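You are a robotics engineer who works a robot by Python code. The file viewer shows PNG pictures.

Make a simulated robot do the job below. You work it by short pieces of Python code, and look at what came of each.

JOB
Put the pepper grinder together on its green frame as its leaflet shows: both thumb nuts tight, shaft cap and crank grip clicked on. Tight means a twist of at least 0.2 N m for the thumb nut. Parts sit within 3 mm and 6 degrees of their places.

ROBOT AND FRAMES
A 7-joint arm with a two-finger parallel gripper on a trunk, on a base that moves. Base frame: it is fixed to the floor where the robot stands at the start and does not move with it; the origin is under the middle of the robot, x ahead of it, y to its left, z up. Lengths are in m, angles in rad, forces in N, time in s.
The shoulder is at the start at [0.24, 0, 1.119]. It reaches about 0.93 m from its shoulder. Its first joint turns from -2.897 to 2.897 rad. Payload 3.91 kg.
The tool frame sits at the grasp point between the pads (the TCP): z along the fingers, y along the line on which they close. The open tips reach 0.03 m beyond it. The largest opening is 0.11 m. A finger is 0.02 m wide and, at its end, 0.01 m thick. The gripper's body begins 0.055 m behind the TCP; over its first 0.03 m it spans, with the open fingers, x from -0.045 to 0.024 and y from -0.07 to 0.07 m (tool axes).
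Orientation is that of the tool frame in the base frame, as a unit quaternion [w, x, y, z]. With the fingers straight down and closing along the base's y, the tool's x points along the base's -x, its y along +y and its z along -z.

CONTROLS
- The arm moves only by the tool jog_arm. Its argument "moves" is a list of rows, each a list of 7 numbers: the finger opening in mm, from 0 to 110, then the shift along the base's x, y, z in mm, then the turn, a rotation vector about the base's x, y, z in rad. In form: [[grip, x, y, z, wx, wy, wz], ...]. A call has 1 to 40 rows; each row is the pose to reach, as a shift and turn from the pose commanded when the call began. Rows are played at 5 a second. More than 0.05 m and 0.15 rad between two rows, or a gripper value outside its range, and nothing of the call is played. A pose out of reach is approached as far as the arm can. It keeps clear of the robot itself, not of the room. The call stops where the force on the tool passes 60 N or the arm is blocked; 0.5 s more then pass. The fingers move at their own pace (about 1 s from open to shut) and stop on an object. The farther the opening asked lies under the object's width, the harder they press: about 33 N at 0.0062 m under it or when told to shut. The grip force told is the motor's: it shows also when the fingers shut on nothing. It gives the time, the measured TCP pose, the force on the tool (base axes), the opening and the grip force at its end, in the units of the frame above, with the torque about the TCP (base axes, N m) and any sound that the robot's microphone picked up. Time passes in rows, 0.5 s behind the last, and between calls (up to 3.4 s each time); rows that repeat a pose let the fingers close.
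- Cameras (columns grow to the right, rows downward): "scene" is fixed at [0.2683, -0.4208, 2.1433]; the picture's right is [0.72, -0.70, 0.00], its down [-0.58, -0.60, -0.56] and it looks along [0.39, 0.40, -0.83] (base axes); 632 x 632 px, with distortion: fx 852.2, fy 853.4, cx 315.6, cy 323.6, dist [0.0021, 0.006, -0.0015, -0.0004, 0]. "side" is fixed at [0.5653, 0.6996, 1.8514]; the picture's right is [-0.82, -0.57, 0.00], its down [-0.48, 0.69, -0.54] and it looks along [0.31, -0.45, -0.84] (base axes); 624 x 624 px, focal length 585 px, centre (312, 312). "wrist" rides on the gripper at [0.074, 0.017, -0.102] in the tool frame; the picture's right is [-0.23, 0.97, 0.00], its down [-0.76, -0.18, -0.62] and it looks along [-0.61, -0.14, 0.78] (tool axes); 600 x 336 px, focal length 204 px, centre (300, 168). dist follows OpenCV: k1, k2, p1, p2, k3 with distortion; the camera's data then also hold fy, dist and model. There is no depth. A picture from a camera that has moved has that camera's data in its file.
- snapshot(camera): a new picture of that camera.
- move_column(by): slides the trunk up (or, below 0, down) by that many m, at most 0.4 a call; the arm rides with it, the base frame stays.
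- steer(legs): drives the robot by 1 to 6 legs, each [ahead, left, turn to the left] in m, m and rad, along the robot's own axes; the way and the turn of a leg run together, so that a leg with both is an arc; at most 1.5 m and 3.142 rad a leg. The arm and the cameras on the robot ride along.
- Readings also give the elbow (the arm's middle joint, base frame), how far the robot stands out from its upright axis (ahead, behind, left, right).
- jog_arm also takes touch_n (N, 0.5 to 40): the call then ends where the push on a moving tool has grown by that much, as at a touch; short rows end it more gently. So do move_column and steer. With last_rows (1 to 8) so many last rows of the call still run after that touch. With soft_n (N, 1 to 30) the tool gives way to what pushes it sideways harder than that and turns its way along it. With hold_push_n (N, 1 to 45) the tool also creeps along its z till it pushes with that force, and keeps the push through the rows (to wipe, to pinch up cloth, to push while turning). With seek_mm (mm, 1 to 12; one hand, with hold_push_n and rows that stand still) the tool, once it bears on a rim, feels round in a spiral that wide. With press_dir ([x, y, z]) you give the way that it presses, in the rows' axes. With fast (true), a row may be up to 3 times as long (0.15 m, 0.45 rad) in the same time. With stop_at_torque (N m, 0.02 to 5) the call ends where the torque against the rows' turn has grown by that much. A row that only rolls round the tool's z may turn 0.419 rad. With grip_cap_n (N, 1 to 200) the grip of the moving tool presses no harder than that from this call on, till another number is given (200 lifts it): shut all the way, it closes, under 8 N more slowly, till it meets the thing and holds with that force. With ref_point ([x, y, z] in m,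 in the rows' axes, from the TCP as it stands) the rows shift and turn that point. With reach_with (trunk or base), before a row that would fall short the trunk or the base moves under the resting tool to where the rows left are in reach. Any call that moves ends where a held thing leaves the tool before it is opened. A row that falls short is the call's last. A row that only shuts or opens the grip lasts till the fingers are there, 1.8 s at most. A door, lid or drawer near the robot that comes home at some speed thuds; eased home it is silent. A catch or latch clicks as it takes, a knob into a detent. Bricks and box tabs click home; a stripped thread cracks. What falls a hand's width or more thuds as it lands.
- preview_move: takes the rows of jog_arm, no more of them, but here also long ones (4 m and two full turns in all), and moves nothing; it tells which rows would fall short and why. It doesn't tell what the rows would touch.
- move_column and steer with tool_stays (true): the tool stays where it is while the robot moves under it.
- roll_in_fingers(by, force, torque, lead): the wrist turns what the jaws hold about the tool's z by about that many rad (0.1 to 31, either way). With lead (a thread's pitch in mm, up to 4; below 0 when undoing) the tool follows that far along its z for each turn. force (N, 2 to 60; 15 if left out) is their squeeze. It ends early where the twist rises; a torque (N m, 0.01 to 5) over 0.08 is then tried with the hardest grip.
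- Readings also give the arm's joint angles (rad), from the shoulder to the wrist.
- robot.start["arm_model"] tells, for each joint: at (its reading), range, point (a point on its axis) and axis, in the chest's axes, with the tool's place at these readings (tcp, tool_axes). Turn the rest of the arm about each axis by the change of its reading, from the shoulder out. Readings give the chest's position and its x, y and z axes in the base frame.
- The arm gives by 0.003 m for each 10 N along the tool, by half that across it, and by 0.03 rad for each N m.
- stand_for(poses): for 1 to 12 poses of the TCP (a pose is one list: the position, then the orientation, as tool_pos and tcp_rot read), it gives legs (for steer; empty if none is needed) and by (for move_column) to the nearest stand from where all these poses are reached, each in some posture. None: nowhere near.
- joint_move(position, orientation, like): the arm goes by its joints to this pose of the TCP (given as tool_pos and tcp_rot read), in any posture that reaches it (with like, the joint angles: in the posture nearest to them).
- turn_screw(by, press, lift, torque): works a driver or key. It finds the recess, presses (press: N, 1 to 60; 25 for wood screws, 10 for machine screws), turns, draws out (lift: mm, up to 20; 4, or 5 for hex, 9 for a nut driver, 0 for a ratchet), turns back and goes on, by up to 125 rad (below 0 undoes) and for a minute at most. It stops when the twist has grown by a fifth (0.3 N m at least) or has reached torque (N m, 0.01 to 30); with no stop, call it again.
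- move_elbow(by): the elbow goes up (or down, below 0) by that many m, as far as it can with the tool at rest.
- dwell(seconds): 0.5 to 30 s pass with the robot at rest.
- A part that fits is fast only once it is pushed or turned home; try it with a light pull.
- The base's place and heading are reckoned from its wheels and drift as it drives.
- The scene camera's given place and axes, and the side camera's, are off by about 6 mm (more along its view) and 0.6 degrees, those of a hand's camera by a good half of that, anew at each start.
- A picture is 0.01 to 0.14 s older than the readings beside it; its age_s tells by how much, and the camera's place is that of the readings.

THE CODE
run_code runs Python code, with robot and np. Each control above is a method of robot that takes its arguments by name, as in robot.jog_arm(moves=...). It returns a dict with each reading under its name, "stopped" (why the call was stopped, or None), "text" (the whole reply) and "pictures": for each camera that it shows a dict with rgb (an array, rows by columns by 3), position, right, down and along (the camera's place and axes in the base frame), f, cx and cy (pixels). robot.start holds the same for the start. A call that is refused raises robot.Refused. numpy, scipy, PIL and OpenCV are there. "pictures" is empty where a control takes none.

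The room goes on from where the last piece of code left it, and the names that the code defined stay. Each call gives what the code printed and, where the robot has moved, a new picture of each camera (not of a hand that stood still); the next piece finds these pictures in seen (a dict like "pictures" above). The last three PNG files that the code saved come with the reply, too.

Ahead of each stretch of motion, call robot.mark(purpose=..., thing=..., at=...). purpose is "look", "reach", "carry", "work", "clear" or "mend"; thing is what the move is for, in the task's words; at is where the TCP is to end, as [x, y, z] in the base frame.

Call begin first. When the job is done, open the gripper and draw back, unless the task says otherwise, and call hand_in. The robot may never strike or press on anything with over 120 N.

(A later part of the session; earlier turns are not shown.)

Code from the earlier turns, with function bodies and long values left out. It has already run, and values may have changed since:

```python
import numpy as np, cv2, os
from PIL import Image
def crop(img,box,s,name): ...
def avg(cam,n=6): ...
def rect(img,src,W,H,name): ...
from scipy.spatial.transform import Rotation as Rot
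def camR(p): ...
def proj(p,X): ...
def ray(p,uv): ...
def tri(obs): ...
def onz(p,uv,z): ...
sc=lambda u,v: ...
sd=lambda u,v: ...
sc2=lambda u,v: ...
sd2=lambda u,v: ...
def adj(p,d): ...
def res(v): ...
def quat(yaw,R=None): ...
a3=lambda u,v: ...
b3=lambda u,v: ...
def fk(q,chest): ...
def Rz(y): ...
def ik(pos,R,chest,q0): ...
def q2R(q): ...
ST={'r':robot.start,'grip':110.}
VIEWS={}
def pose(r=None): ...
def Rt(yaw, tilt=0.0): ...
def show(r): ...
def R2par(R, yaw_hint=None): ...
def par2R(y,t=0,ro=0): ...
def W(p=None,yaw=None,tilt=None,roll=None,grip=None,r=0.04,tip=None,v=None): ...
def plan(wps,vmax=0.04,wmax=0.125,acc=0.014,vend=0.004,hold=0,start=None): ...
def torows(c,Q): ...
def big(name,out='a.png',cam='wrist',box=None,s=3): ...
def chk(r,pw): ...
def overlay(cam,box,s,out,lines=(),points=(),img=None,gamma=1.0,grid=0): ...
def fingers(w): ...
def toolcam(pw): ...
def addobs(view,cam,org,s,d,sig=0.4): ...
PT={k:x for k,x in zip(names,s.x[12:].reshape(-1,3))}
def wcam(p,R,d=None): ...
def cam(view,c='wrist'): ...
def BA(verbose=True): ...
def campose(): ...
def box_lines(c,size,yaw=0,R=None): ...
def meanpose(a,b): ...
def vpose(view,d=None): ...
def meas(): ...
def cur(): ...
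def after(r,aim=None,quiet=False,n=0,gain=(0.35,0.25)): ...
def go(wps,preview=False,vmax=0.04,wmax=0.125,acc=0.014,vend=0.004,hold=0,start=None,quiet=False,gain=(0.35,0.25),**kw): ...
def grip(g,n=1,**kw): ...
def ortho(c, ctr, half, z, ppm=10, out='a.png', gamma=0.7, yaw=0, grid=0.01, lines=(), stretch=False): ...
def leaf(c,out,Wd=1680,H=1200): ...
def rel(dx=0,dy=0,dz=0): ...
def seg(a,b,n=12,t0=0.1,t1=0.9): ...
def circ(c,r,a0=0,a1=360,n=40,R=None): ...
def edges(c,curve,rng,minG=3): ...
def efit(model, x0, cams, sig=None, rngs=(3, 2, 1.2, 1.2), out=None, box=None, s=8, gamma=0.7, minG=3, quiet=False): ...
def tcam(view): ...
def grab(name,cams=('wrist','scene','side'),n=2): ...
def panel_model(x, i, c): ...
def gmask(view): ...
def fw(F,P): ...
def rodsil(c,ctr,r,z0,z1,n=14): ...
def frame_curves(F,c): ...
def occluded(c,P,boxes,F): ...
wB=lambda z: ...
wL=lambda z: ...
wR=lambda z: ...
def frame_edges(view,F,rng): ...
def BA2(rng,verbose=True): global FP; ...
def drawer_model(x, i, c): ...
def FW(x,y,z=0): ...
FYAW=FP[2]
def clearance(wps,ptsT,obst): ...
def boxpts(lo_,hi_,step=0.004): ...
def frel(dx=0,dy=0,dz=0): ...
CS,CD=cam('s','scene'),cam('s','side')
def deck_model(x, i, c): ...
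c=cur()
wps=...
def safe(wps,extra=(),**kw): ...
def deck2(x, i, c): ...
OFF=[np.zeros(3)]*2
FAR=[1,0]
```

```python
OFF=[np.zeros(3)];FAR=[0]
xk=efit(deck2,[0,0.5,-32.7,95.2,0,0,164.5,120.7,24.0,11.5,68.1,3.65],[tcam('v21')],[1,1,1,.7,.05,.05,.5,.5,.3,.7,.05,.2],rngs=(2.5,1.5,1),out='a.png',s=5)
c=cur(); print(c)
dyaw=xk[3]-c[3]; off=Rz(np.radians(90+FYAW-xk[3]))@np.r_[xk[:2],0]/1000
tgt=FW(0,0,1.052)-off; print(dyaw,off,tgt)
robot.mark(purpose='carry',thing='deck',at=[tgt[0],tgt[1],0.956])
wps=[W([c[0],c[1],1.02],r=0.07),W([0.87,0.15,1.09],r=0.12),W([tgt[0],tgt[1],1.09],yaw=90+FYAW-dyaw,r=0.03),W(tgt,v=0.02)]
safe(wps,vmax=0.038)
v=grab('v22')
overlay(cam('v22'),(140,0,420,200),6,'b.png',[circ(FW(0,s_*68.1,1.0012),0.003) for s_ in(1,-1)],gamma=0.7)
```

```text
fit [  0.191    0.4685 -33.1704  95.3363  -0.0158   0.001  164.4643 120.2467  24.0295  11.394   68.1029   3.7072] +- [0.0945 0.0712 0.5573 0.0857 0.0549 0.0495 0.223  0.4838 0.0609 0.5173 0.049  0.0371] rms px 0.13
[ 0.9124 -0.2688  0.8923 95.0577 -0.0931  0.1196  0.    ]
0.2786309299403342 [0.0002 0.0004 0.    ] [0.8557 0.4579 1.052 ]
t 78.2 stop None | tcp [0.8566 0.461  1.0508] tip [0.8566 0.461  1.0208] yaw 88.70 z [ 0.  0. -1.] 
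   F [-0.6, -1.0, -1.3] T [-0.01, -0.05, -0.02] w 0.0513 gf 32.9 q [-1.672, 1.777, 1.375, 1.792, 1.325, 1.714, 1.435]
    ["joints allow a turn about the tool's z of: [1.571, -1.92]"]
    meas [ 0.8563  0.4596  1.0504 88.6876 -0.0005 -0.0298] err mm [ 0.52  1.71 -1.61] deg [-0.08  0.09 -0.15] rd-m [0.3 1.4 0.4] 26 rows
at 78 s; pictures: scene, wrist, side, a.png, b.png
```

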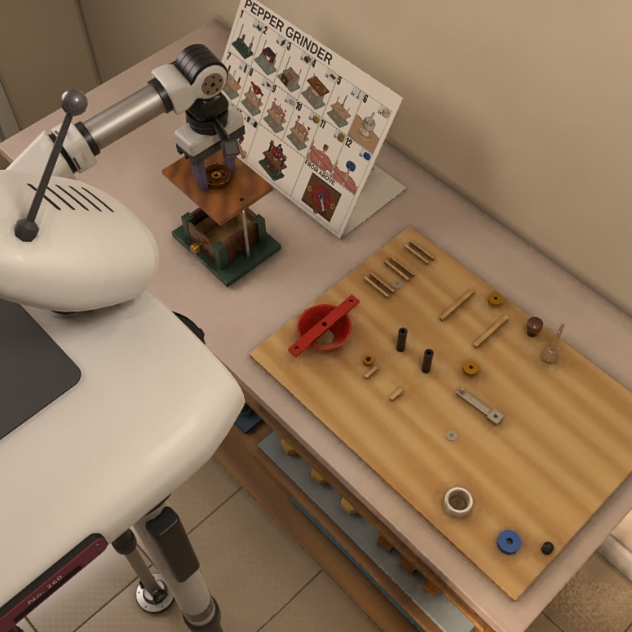

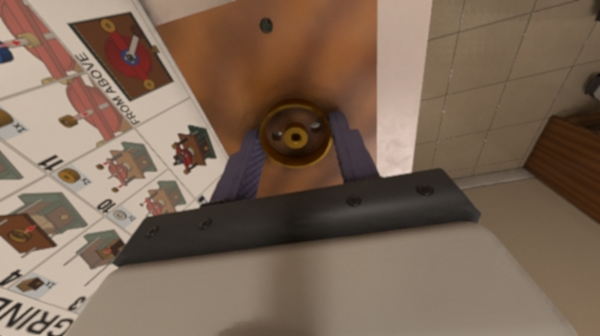

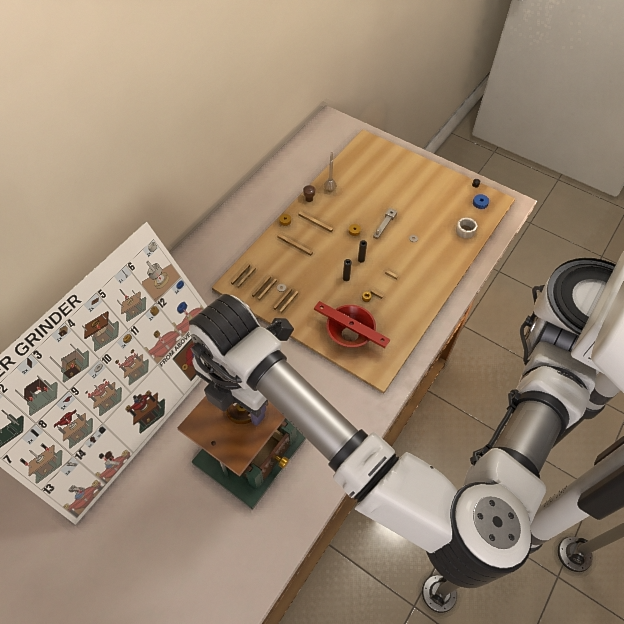

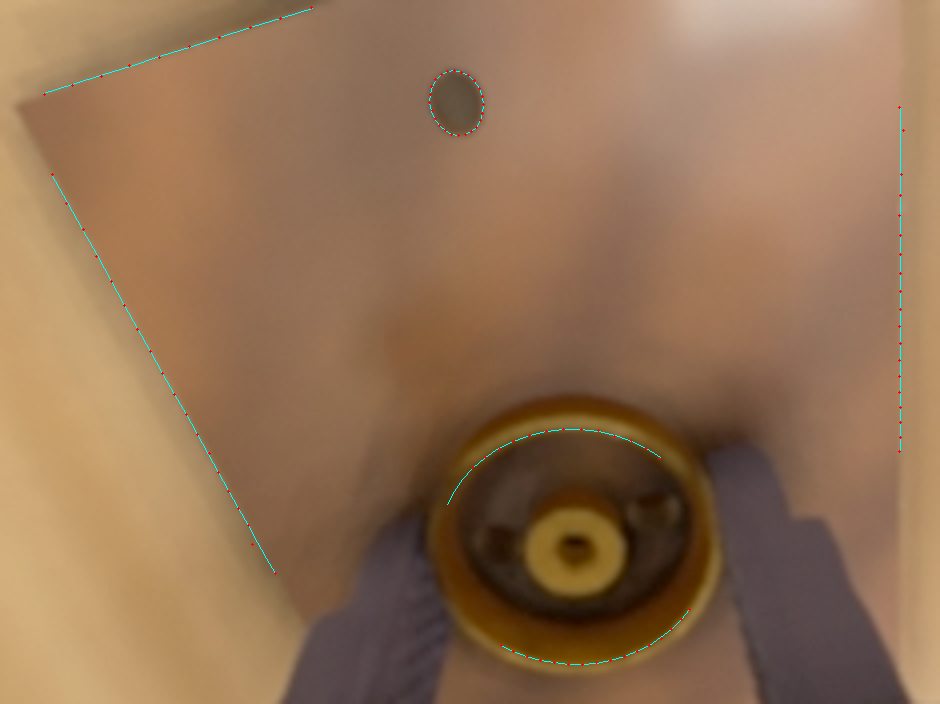

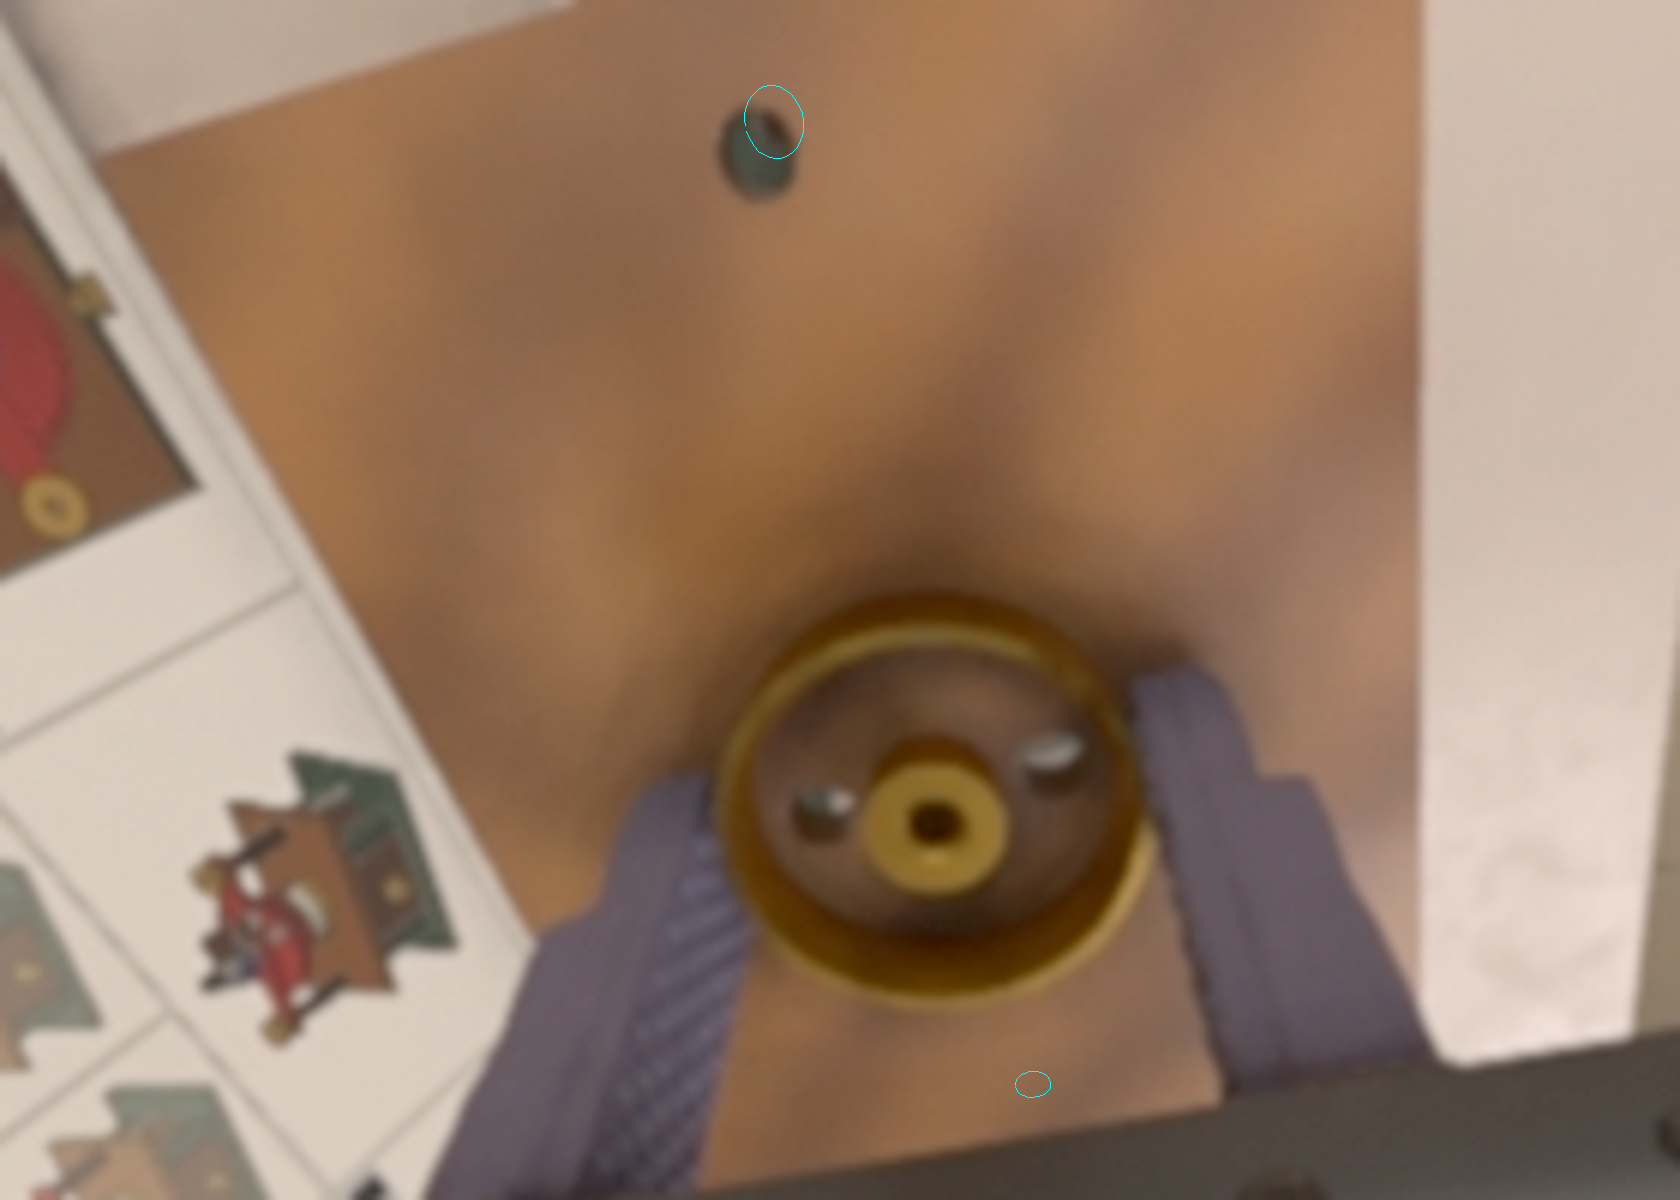

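```python
v=grab('v22',n=4)
c22=cam('v22'); p22,R22=vpose('v22')
OFF=[p22];FAR=[0]
xk2=efit(deck2,[0.2,0.4,-33.2,89.05,0,0,164.5,120.3,24.0,11.4,68.1,3.7],[c22],[1,1,1,.7,.3,.3,.2,.2,.1,.3,.05,.1],rngs=(2.5,1.5,1))
print(p22, 'frame centre',FW(0,0))
hole=p22+xk2[:3]/1000+Rz(np.radians(xk2[3]))@[-0.0681,0,0]; print('hole',hole,'rod',FW(0,-68.1))
ortho(c22,FW(0,-68.1),0.009,1.0012,50,'a.png',yaw=FYAW,grid=0.001,stretch=60,gamma=0.8)
overlay(cam('v22','scene'),(215,180,275,240),14,'b.png',[circ(hole,0.0037),circ(FW(0,-68.1,1.0012),0.003)],gamma=0.7)
```

```text
fit [  0.0167   0.4504 -33.7628  89.0461  -0.1165   0.4826 164.4042 120.2525  24.1293  11.8249  68.1107   3.6131] +- [0.0871 0.0649 0.3191 0.0793 0.1505 0.3052 0.1702 0.2082 0.0955 0.3173 0.051  0.0358] rms px 0.18
[0.8563 0.4596 1.0504] frame centre [0.856  0.4583 0.    ]
hole [0.8551 0.392  1.0166] rod [0.8548 0.3902 0.    ]
at 78 s; pictures: a.png, b.png
```

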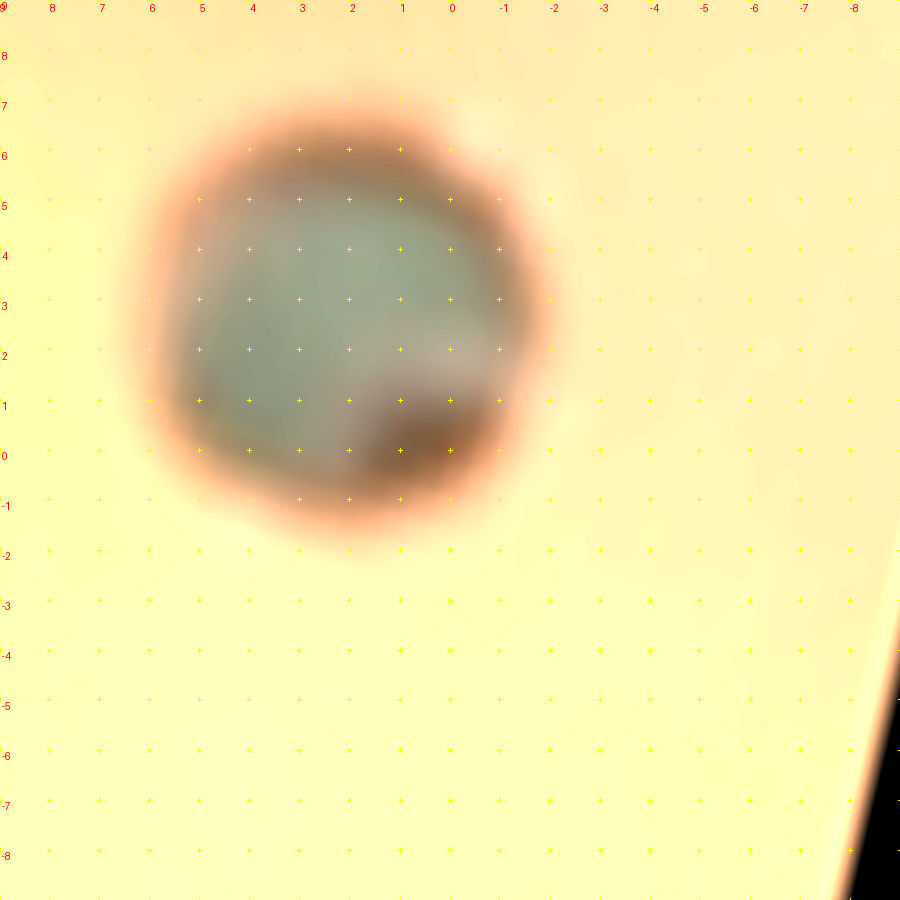

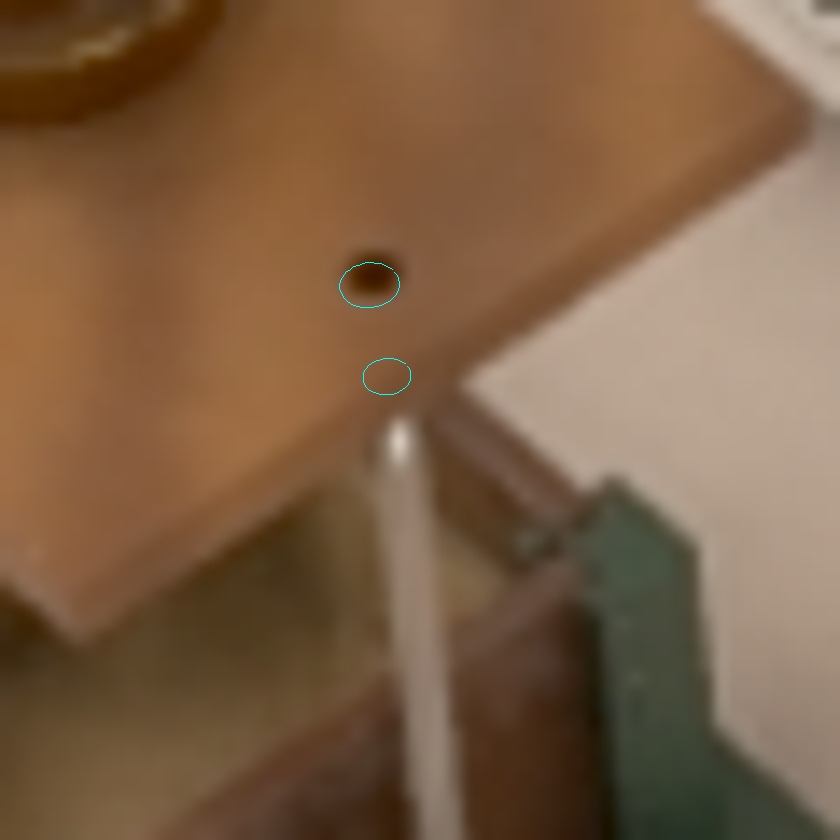

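```python
go([W(rel(-0.45,-1.85,-1.5),r=0.001),W(rel(-0.45,-1.85,-99))],vmax=0.005,vend=0.003,touch_n=6)
v=grab('v23')
```

```text
t 80.0 stop stopped in row 7: the force on the tool changed by as much as was asked; the commanded pose now lies on the row's line, as far along as the tool got | tcp [0.8564 0.4571 1.0301] tip [0.8564 0.4571 1.0001] yaw 88.70 z [ 0.0014  0.0014 -1.    ] 
   F [0.8, 0.7, 0.8] T [0.08, 0.0, 0.0] w 0.0513 gf 32.8 q [-1.676, 1.752, 1.403, 1.82, 1.354, 1.686, 1.421]
    ["joints allow a turn about the tool's z of: [1.571, -2.443]", "stopped in row 7: the force on the tool changed by as much as was asked; the commanded pose now lies on the row's line, as far along as the tool got"]
    meas [ 0.8568  0.4574  1.0304 88.6149 -0.0208  0.0596] err mm [ 1.32  0.75 77.99] deg [-0.13  0.05 -0.02] rd-m [-0.4 -0.3 -0.3] 21 rows
at 80 s; pictures: scene, wrist, side
```

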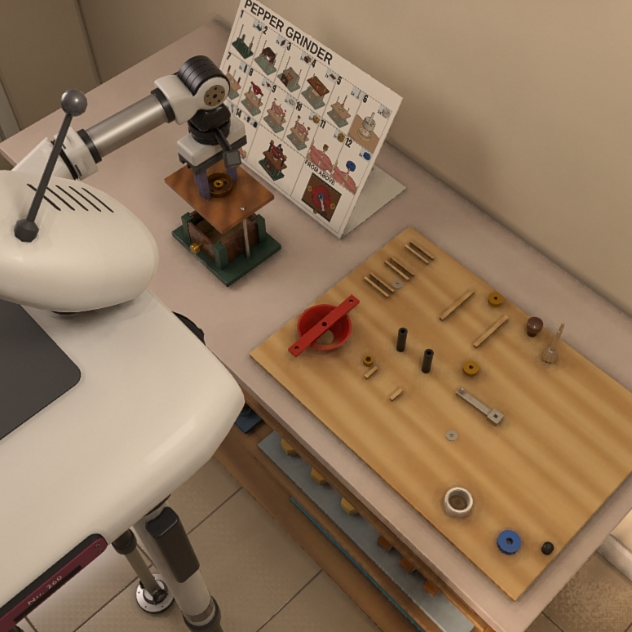

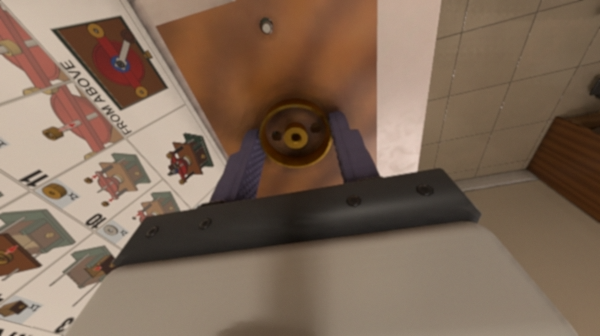

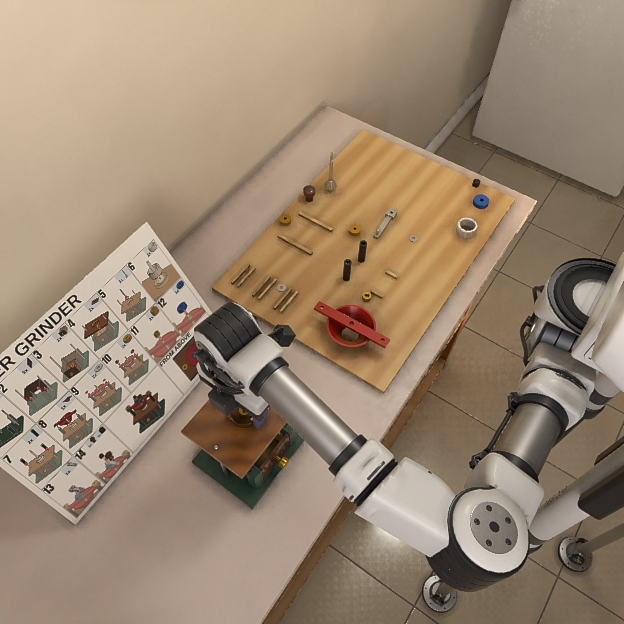

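```python
c23=cam('v23'); p23,R23=vpose('v23')
OFF=[p23];FAR=[0]
xk3=efit(deck2,[0.1,0.4,-33.5,89.05,0,0,164.4,120.3,24.1,11.7,68.1,3.65],[c23],[1,1,1,.7,.6,.6,.2,.2,.1,.3,.05,.1],rngs=(2.5,1.5,1))
ortho(c23,FW(0,-68.1),0.009,0.9967,50,'a.png',yaw=FYAW,grid=0.001,gamma=0.8)
overlay(cam('v23','side'),(175,390,305,500),8,'b.png',[circ(FW(0,68.1,1.0012),0.003)],gamma=0.7)
d=np.abs(VIEWS['v23']['wrist']['rgb'].astype(int)-VIEWS['v22']['wrist']['rgb'])
overlay(c23,(140,0,420,200),4,'c.png',img=np.clip(d*4,0,255).astype(np.uint8))
print(ST['r']['text'])
```

```text
fit [  0.2011   0.4723 -33.569   88.911    0.0084   0.1457 164.3827 120.2816  24.0811  11.7045  68.5141   3.3777] +- [0.0924 0.1004 0.2225 0.0802 0.1735 0.199  0.1834 0.1645 0.0713 0.234  0.1264 0.0656] rms px 0.36
time: 80.0
tool_pos: [0.8564, 0.4571, 1.0301]
tcp_rot: [0.001, -0.699, 0.715, 0.0]
contact_force: [0.8, 0.7, 0.8]
torque: [0.08, 0.0, 0.0]
width: 0.0513
gripper_force: 32.8
joint angles: [-1.676, 1.752, 1.403, 1.82, 1.354, 1.686, 1.421]
elbow: [0.495, 0.4844, 1.1871]
joints allow a turn about the tool's z of: [1.571, -2.443]
trunk travel left (down, up): [-0.631, 0.051]
robot x, y, heading: [0.2576, 0.1302, -0.004]
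stands out: [0.651, 0.34, 0.42, 0.34]
chest position: [0.4012, 0.1309, 1.1163]
chest axes: [[1.0, -0.001, 0.0001], [0.001, 1.0, 0.0], [-0.0001, 0.0, 1.0]]
stopped in row 7: the force on the tool changed by as much as was asked; the commanded pose now lies on the row's line, as far along as the tool got
at 80 s; pictures: a.png, b.png, c.png
```

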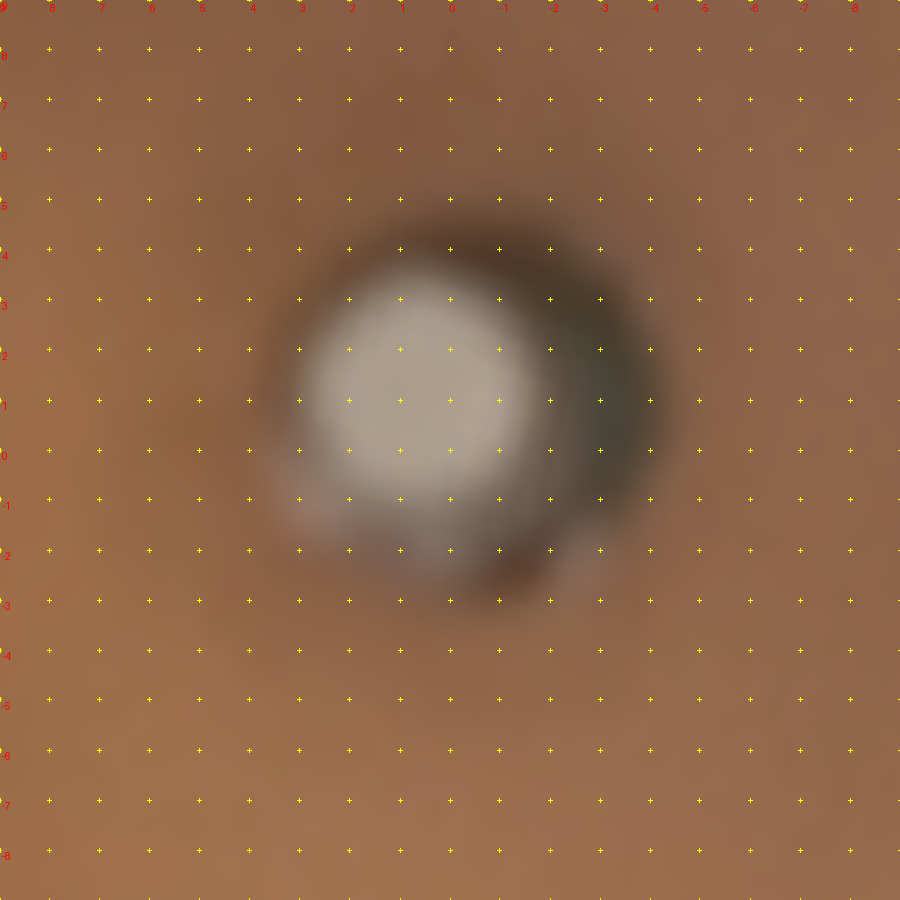

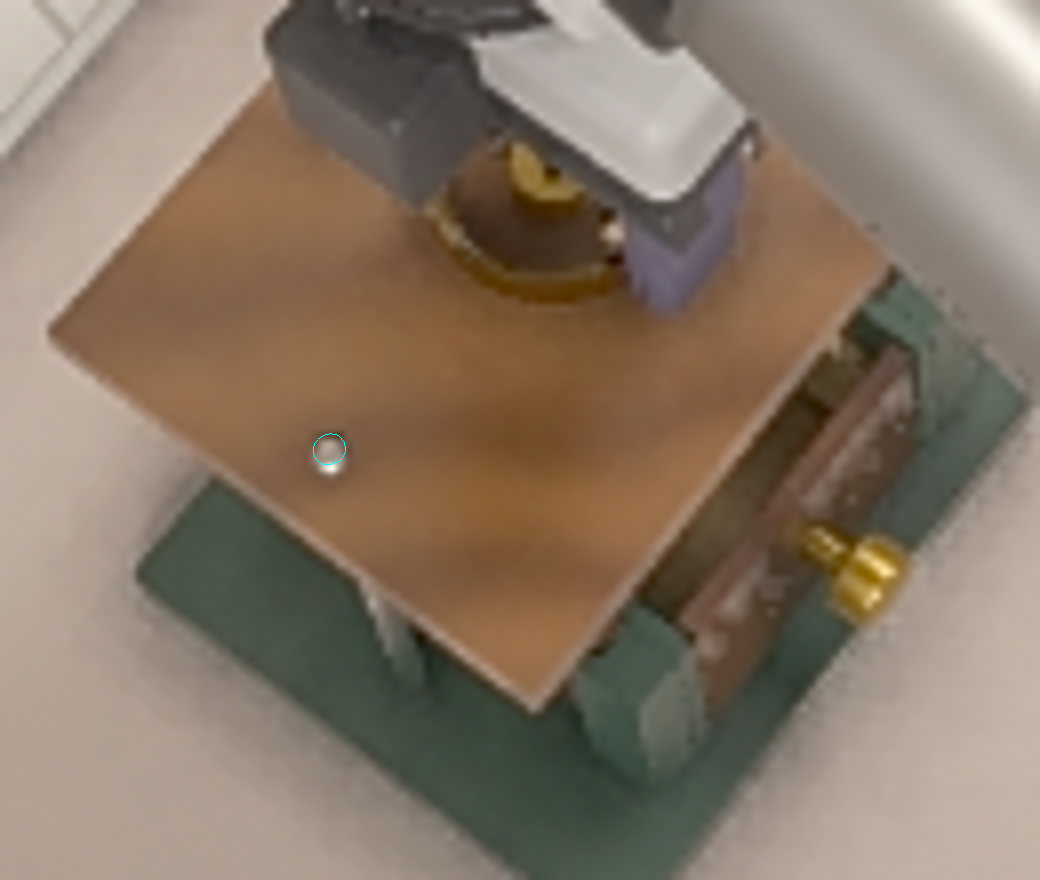

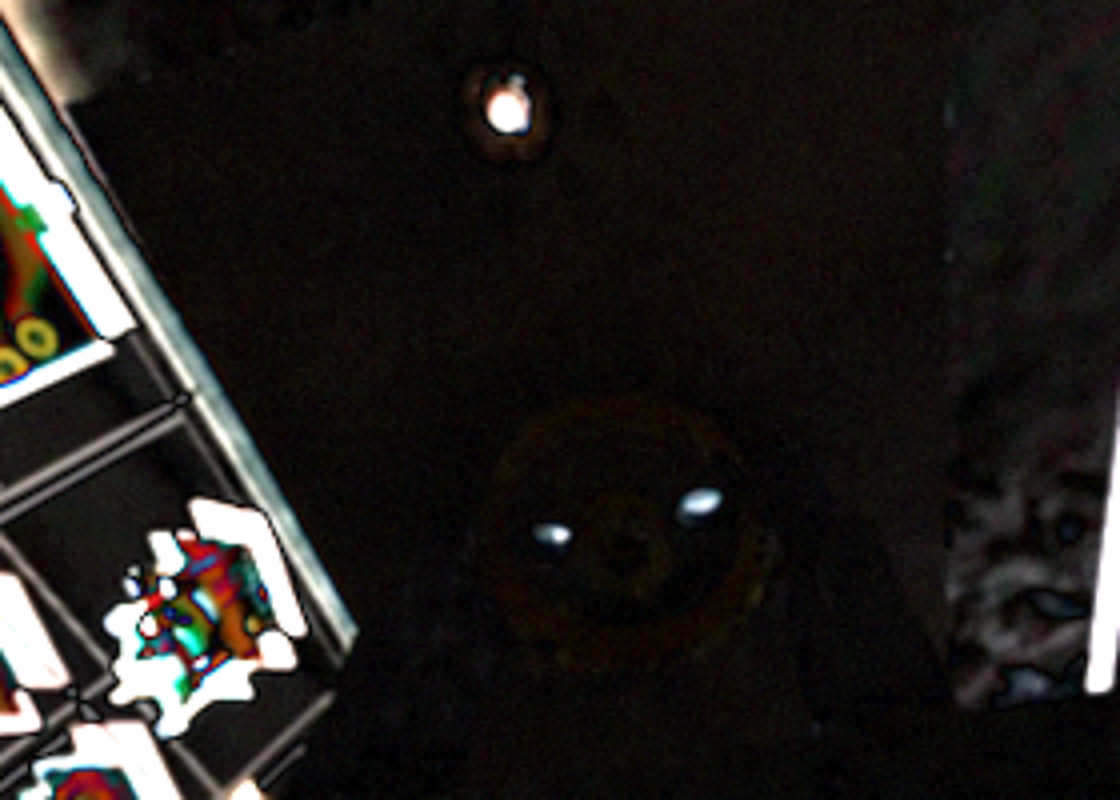

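```python
go([W(rel(-0.1,0.7,-0.3),r=0.0003),W(rel(-0.1,0.7,-78))],vmax=0.005,vend=0.003,touch_n=7)
v=grab('v24')
ortho(cam('v24'),FW(0,-68.1),0.012,cur()[2]-0.0335,40,'a.png',yaw=FYAW,grid=0.001,gamma=0.8)
```

```text
t 81.0 stop stopped in row 2: the force on the tool changed by as much as was asked; the commanded pose now lies on the row's line, as far along as the tool got | tcp [0.8564 0.4571 1.0301] tip [0.8564 0.4571 1.0001] yaw 88.70 z [ 0.0014  0.0014 -1.    ] 
   F [0.4, 0.2, 0.9] T [0.04, -0.03, -0.02] w 0.0513 gf 32.8 q [-1.676, 1.752, 1.403, 1.82, 1.354, 1.686, 1.422]
    ["joints allow a turn about the tool's z of: [1.571, -2.443]", "stopped in row 2: the force on the tool changed by as much as was asked; the commanded pose now lies on the row's line, as far along as the tool got"]
    meas [ 0.8568  0.4574  1.0304 88.6136 -0.0143  0.0401] err mm [ 0.12 -0.71 77.99] deg [-0.    0.01 -0.02] rd-m [-0.4 -0.3 -0.3] 16 rows
at 81 s; pictures: scene, wrist, side, a.png
```

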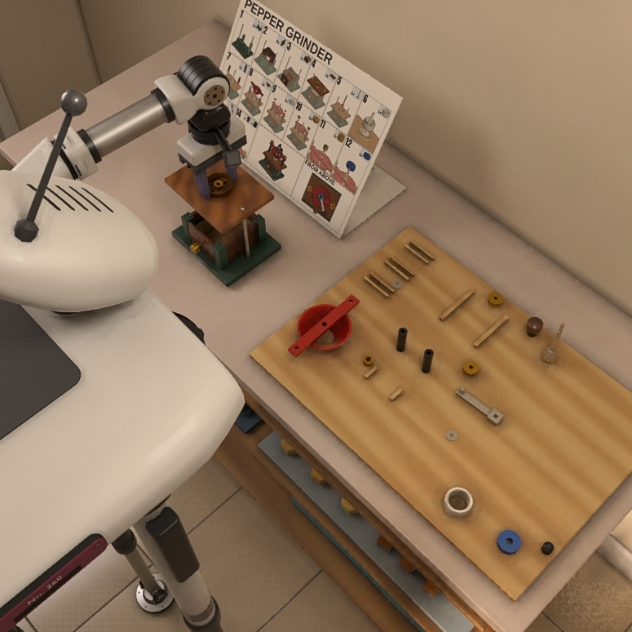

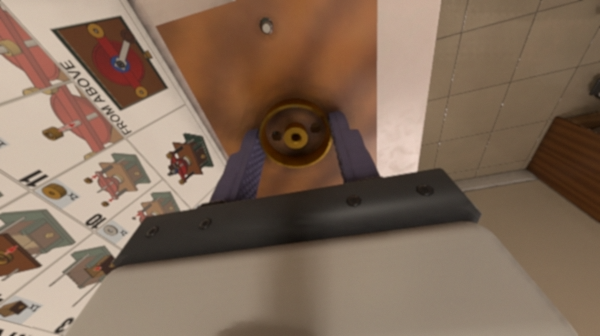

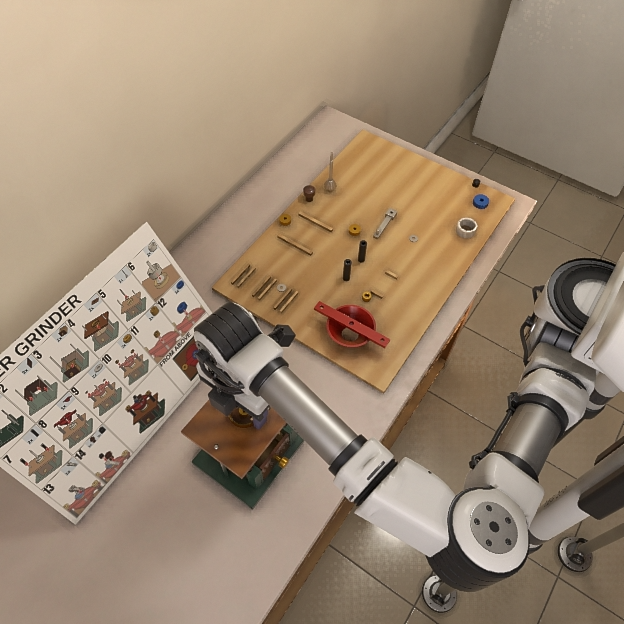

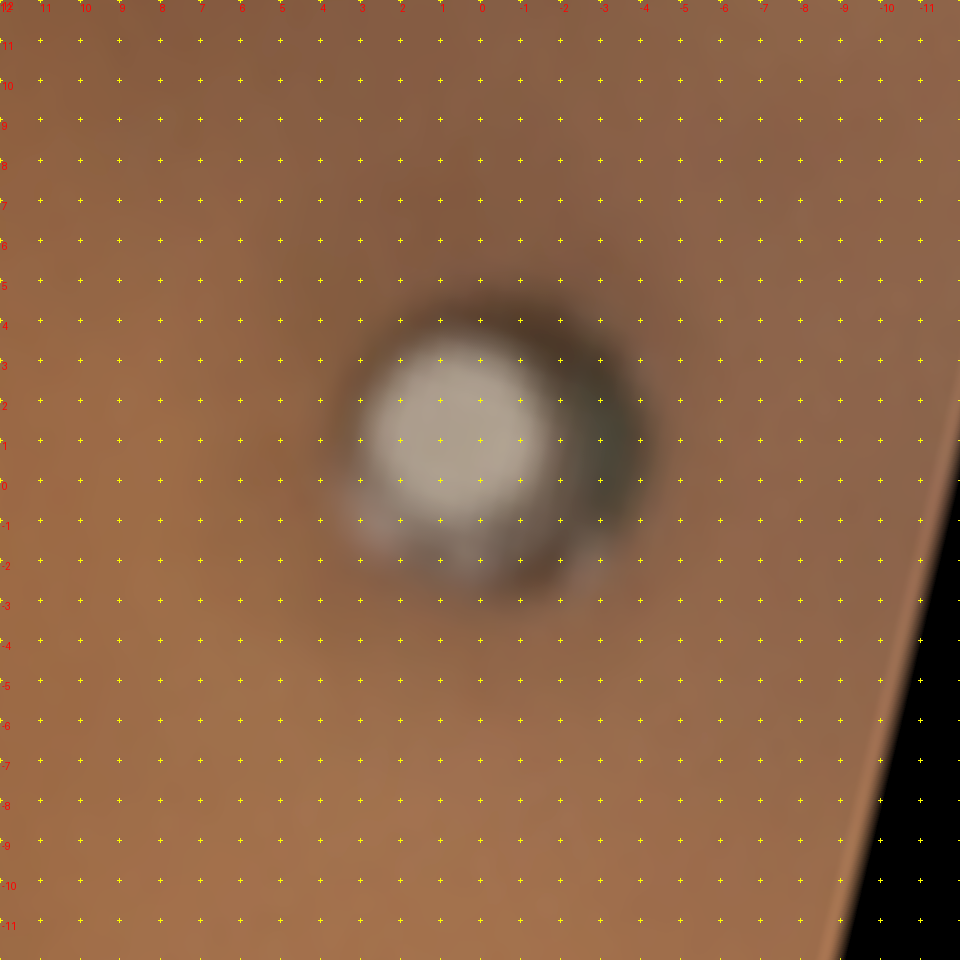

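```python
robot.mark(purpose='mend',thing='deck (centre its holes on the rods)',at=list(rel(0,0.9,1.5)))
go([W(rel(-0.1,0.9,1.8))],vmax=0.005)
v=grab('v25')
ortho(cam('v25'),FW(0,-68.1),0.012,cur()[2]-0.0335,40,'a.png',yaw=FYAW,grid=0.001,gamma=0.8)
```

```text
t 81.5 stop None | tcp [0.8565 0.4585 1.0308] tip [0.8565 0.4585 1.0008] yaw 88.70 z [ 0.  0. -1.] 
   F [0.2, 0.4, -2.0] T [-0.01, 0.03, -0.01] w 0.0513 gf 33.0 q [-1.679, 1.754, 1.401, 1.819, 1.351, 1.689, 1.424]
    ["joints allow a turn about the tool's z of: [1.571, -2.443]"]
    meas [ 0.8555  0.4577  1.0311 88.6529  0.0351 -0.0722] err mm [-1.23 -0.6  -1.08] deg [ 0.04  0.05 -0.11] rd-m [ 1.   0.8 -0.3] 1 rows
at 82 s; pictures: scene, wrist, side, a.png
```

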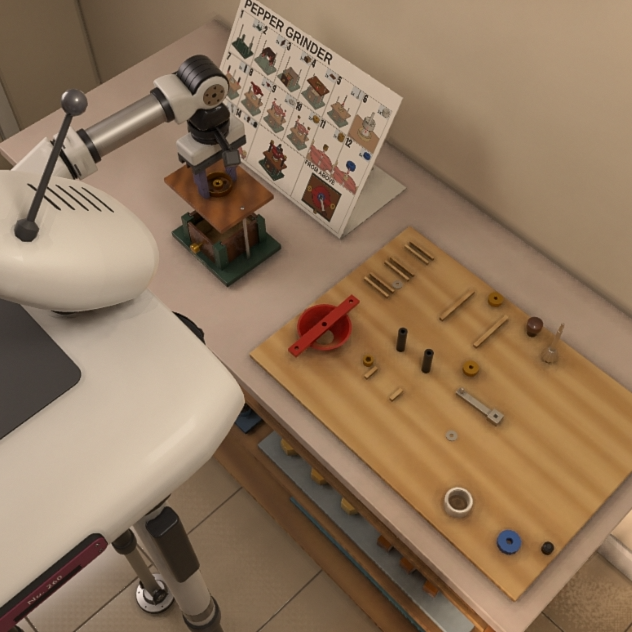

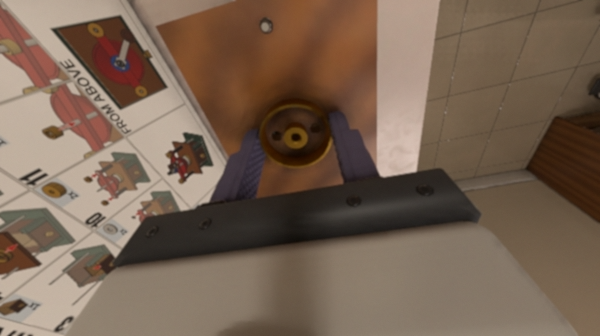

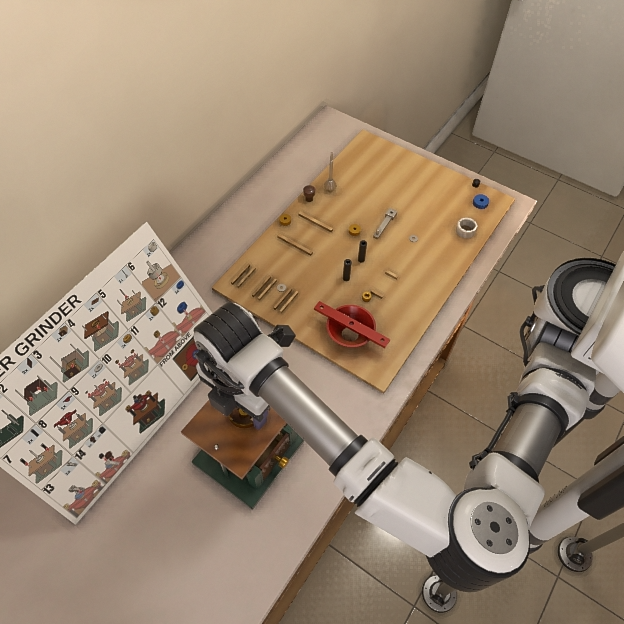

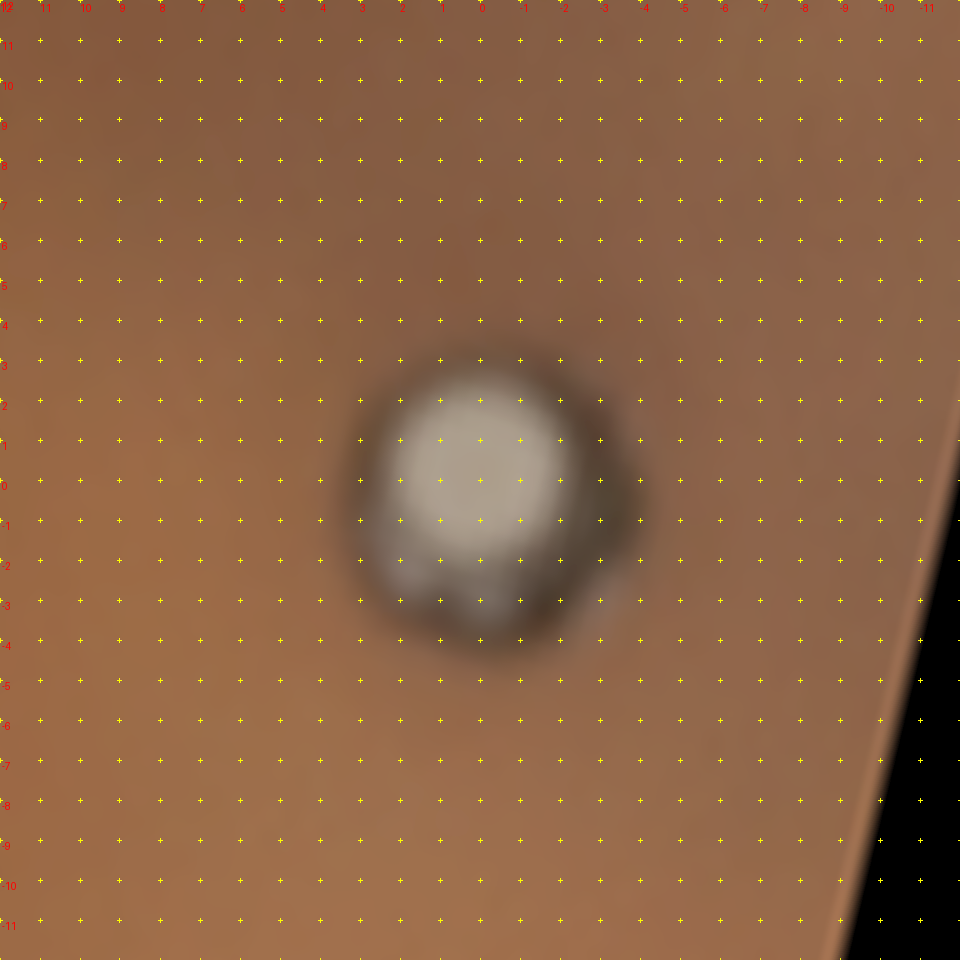

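```python
robot.mark(purpose='carry',thing='deck',at=list(rel(0,0,-75)))
go([W(rel(0.2,0.25,-0.2),r=0.0003),W(rel(0.2,0.25,-80))],vmax=0.005,vend=0.003,touch_n=7)
v=grab('v26')
```

```text
t 85.6 stop stopped in row 17: the force on the tool changed by as much as was asked; the commanded pose now lies on the row's line, as far along as the tool got | tcp [0.8562 0.459  0.9564] tip [0.8562 0.459  0.9264] yaw 88.70 z [ 0.  0. -1.] 
   F [0.8, -0.1, -1.4] T [-0.01, -0.01, 0.01] w 0.0513 gf 32.6 q [-1.684, 1.662, 1.522, 1.862, 1.47, 1.592, 1.412]
    ["joints allow a turn about the tool's z of: [1.571, -4.363]", "stopped in row 17: the force on the tool changed by as much as was asked; the commanded pose now lies on the row's line, as far along as the tool got"]
    meas [ 0.8567  0.4587  0.9559 88.6491  0.0252 -0.0363] err mm [0.27 0.38 4.07] deg [ 0.03  0.03 -0.05] rd-m [-0.5  0.3  0.5] 17 rows
at 86 s; pictures: scene, wrist, side
```

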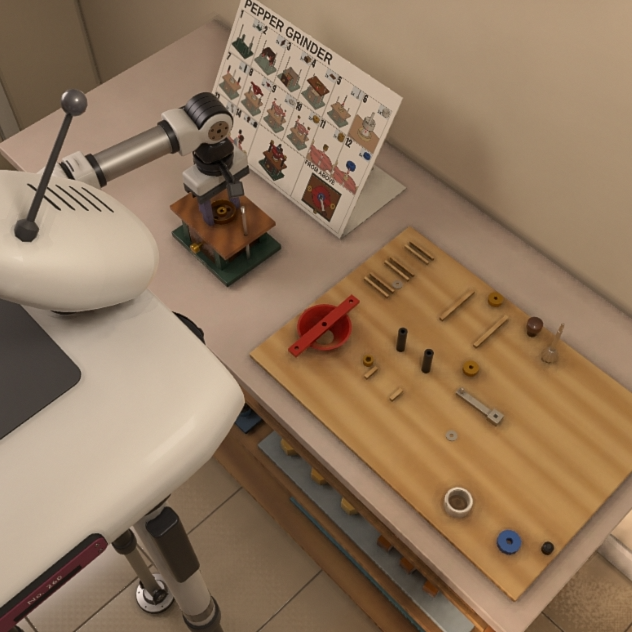

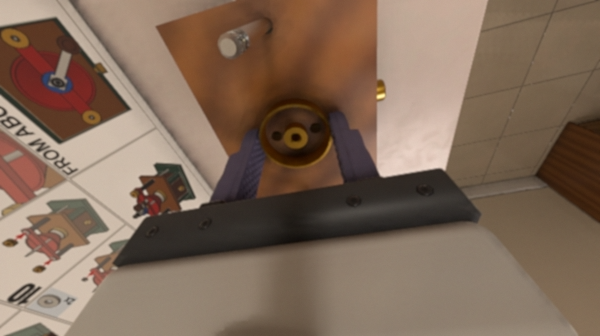

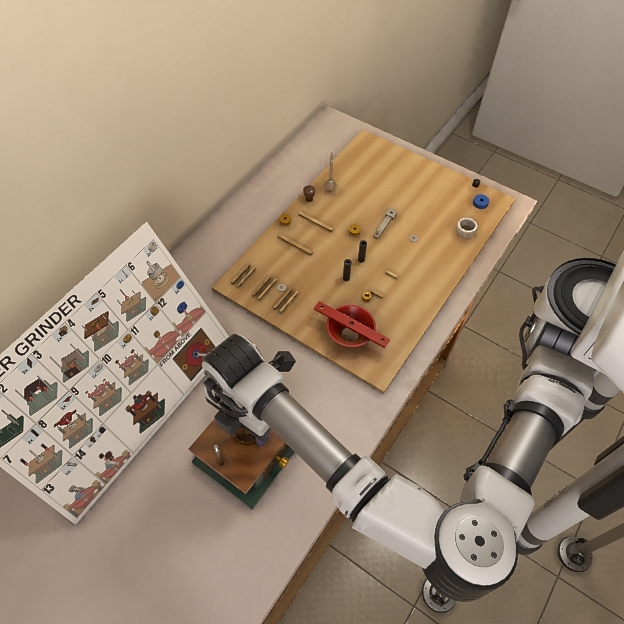

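```python
def tiles(items,out,h=560):
    ims=[]
    for c,ctr,half in items:
        u,v=proj(c,ctr)[0]; b=(int(u-half),int(v-half),int(u+half),int(v+half)); s=max(1,h//(2*half))
        ims.append(overlay(c,b,s,None,gamma=0.8)); print(b,s)
    O=Image.new('RGB',(sum(i.width for i in ims),max(i.height for i in ims))); x=0
    for i in ims: O.paste(i,(x,0)); x+=i.width
    O.save(out)
tiles([(CS,[1.0877,-0.1396,0.905],28),(CD,[1.0877,-0.1396,0.905],28)],'a.png',800)
tiles([(CS,PT['ring'],20),(CD,PT['ring'],16),(cam('v20'),PT['ring'],40)],'b.png',600)
leaf(cam('v26'),'c.png')
```

```text
(527, 314, 583, 370) 14
(303, 144, 359, 200) 14
(438, 479, 478, 519) 15
(451, 208, 483, 240) 18
(433, 143, 513, 223) 7
at 86 s; pictures: a.png, b.png, c.png
```

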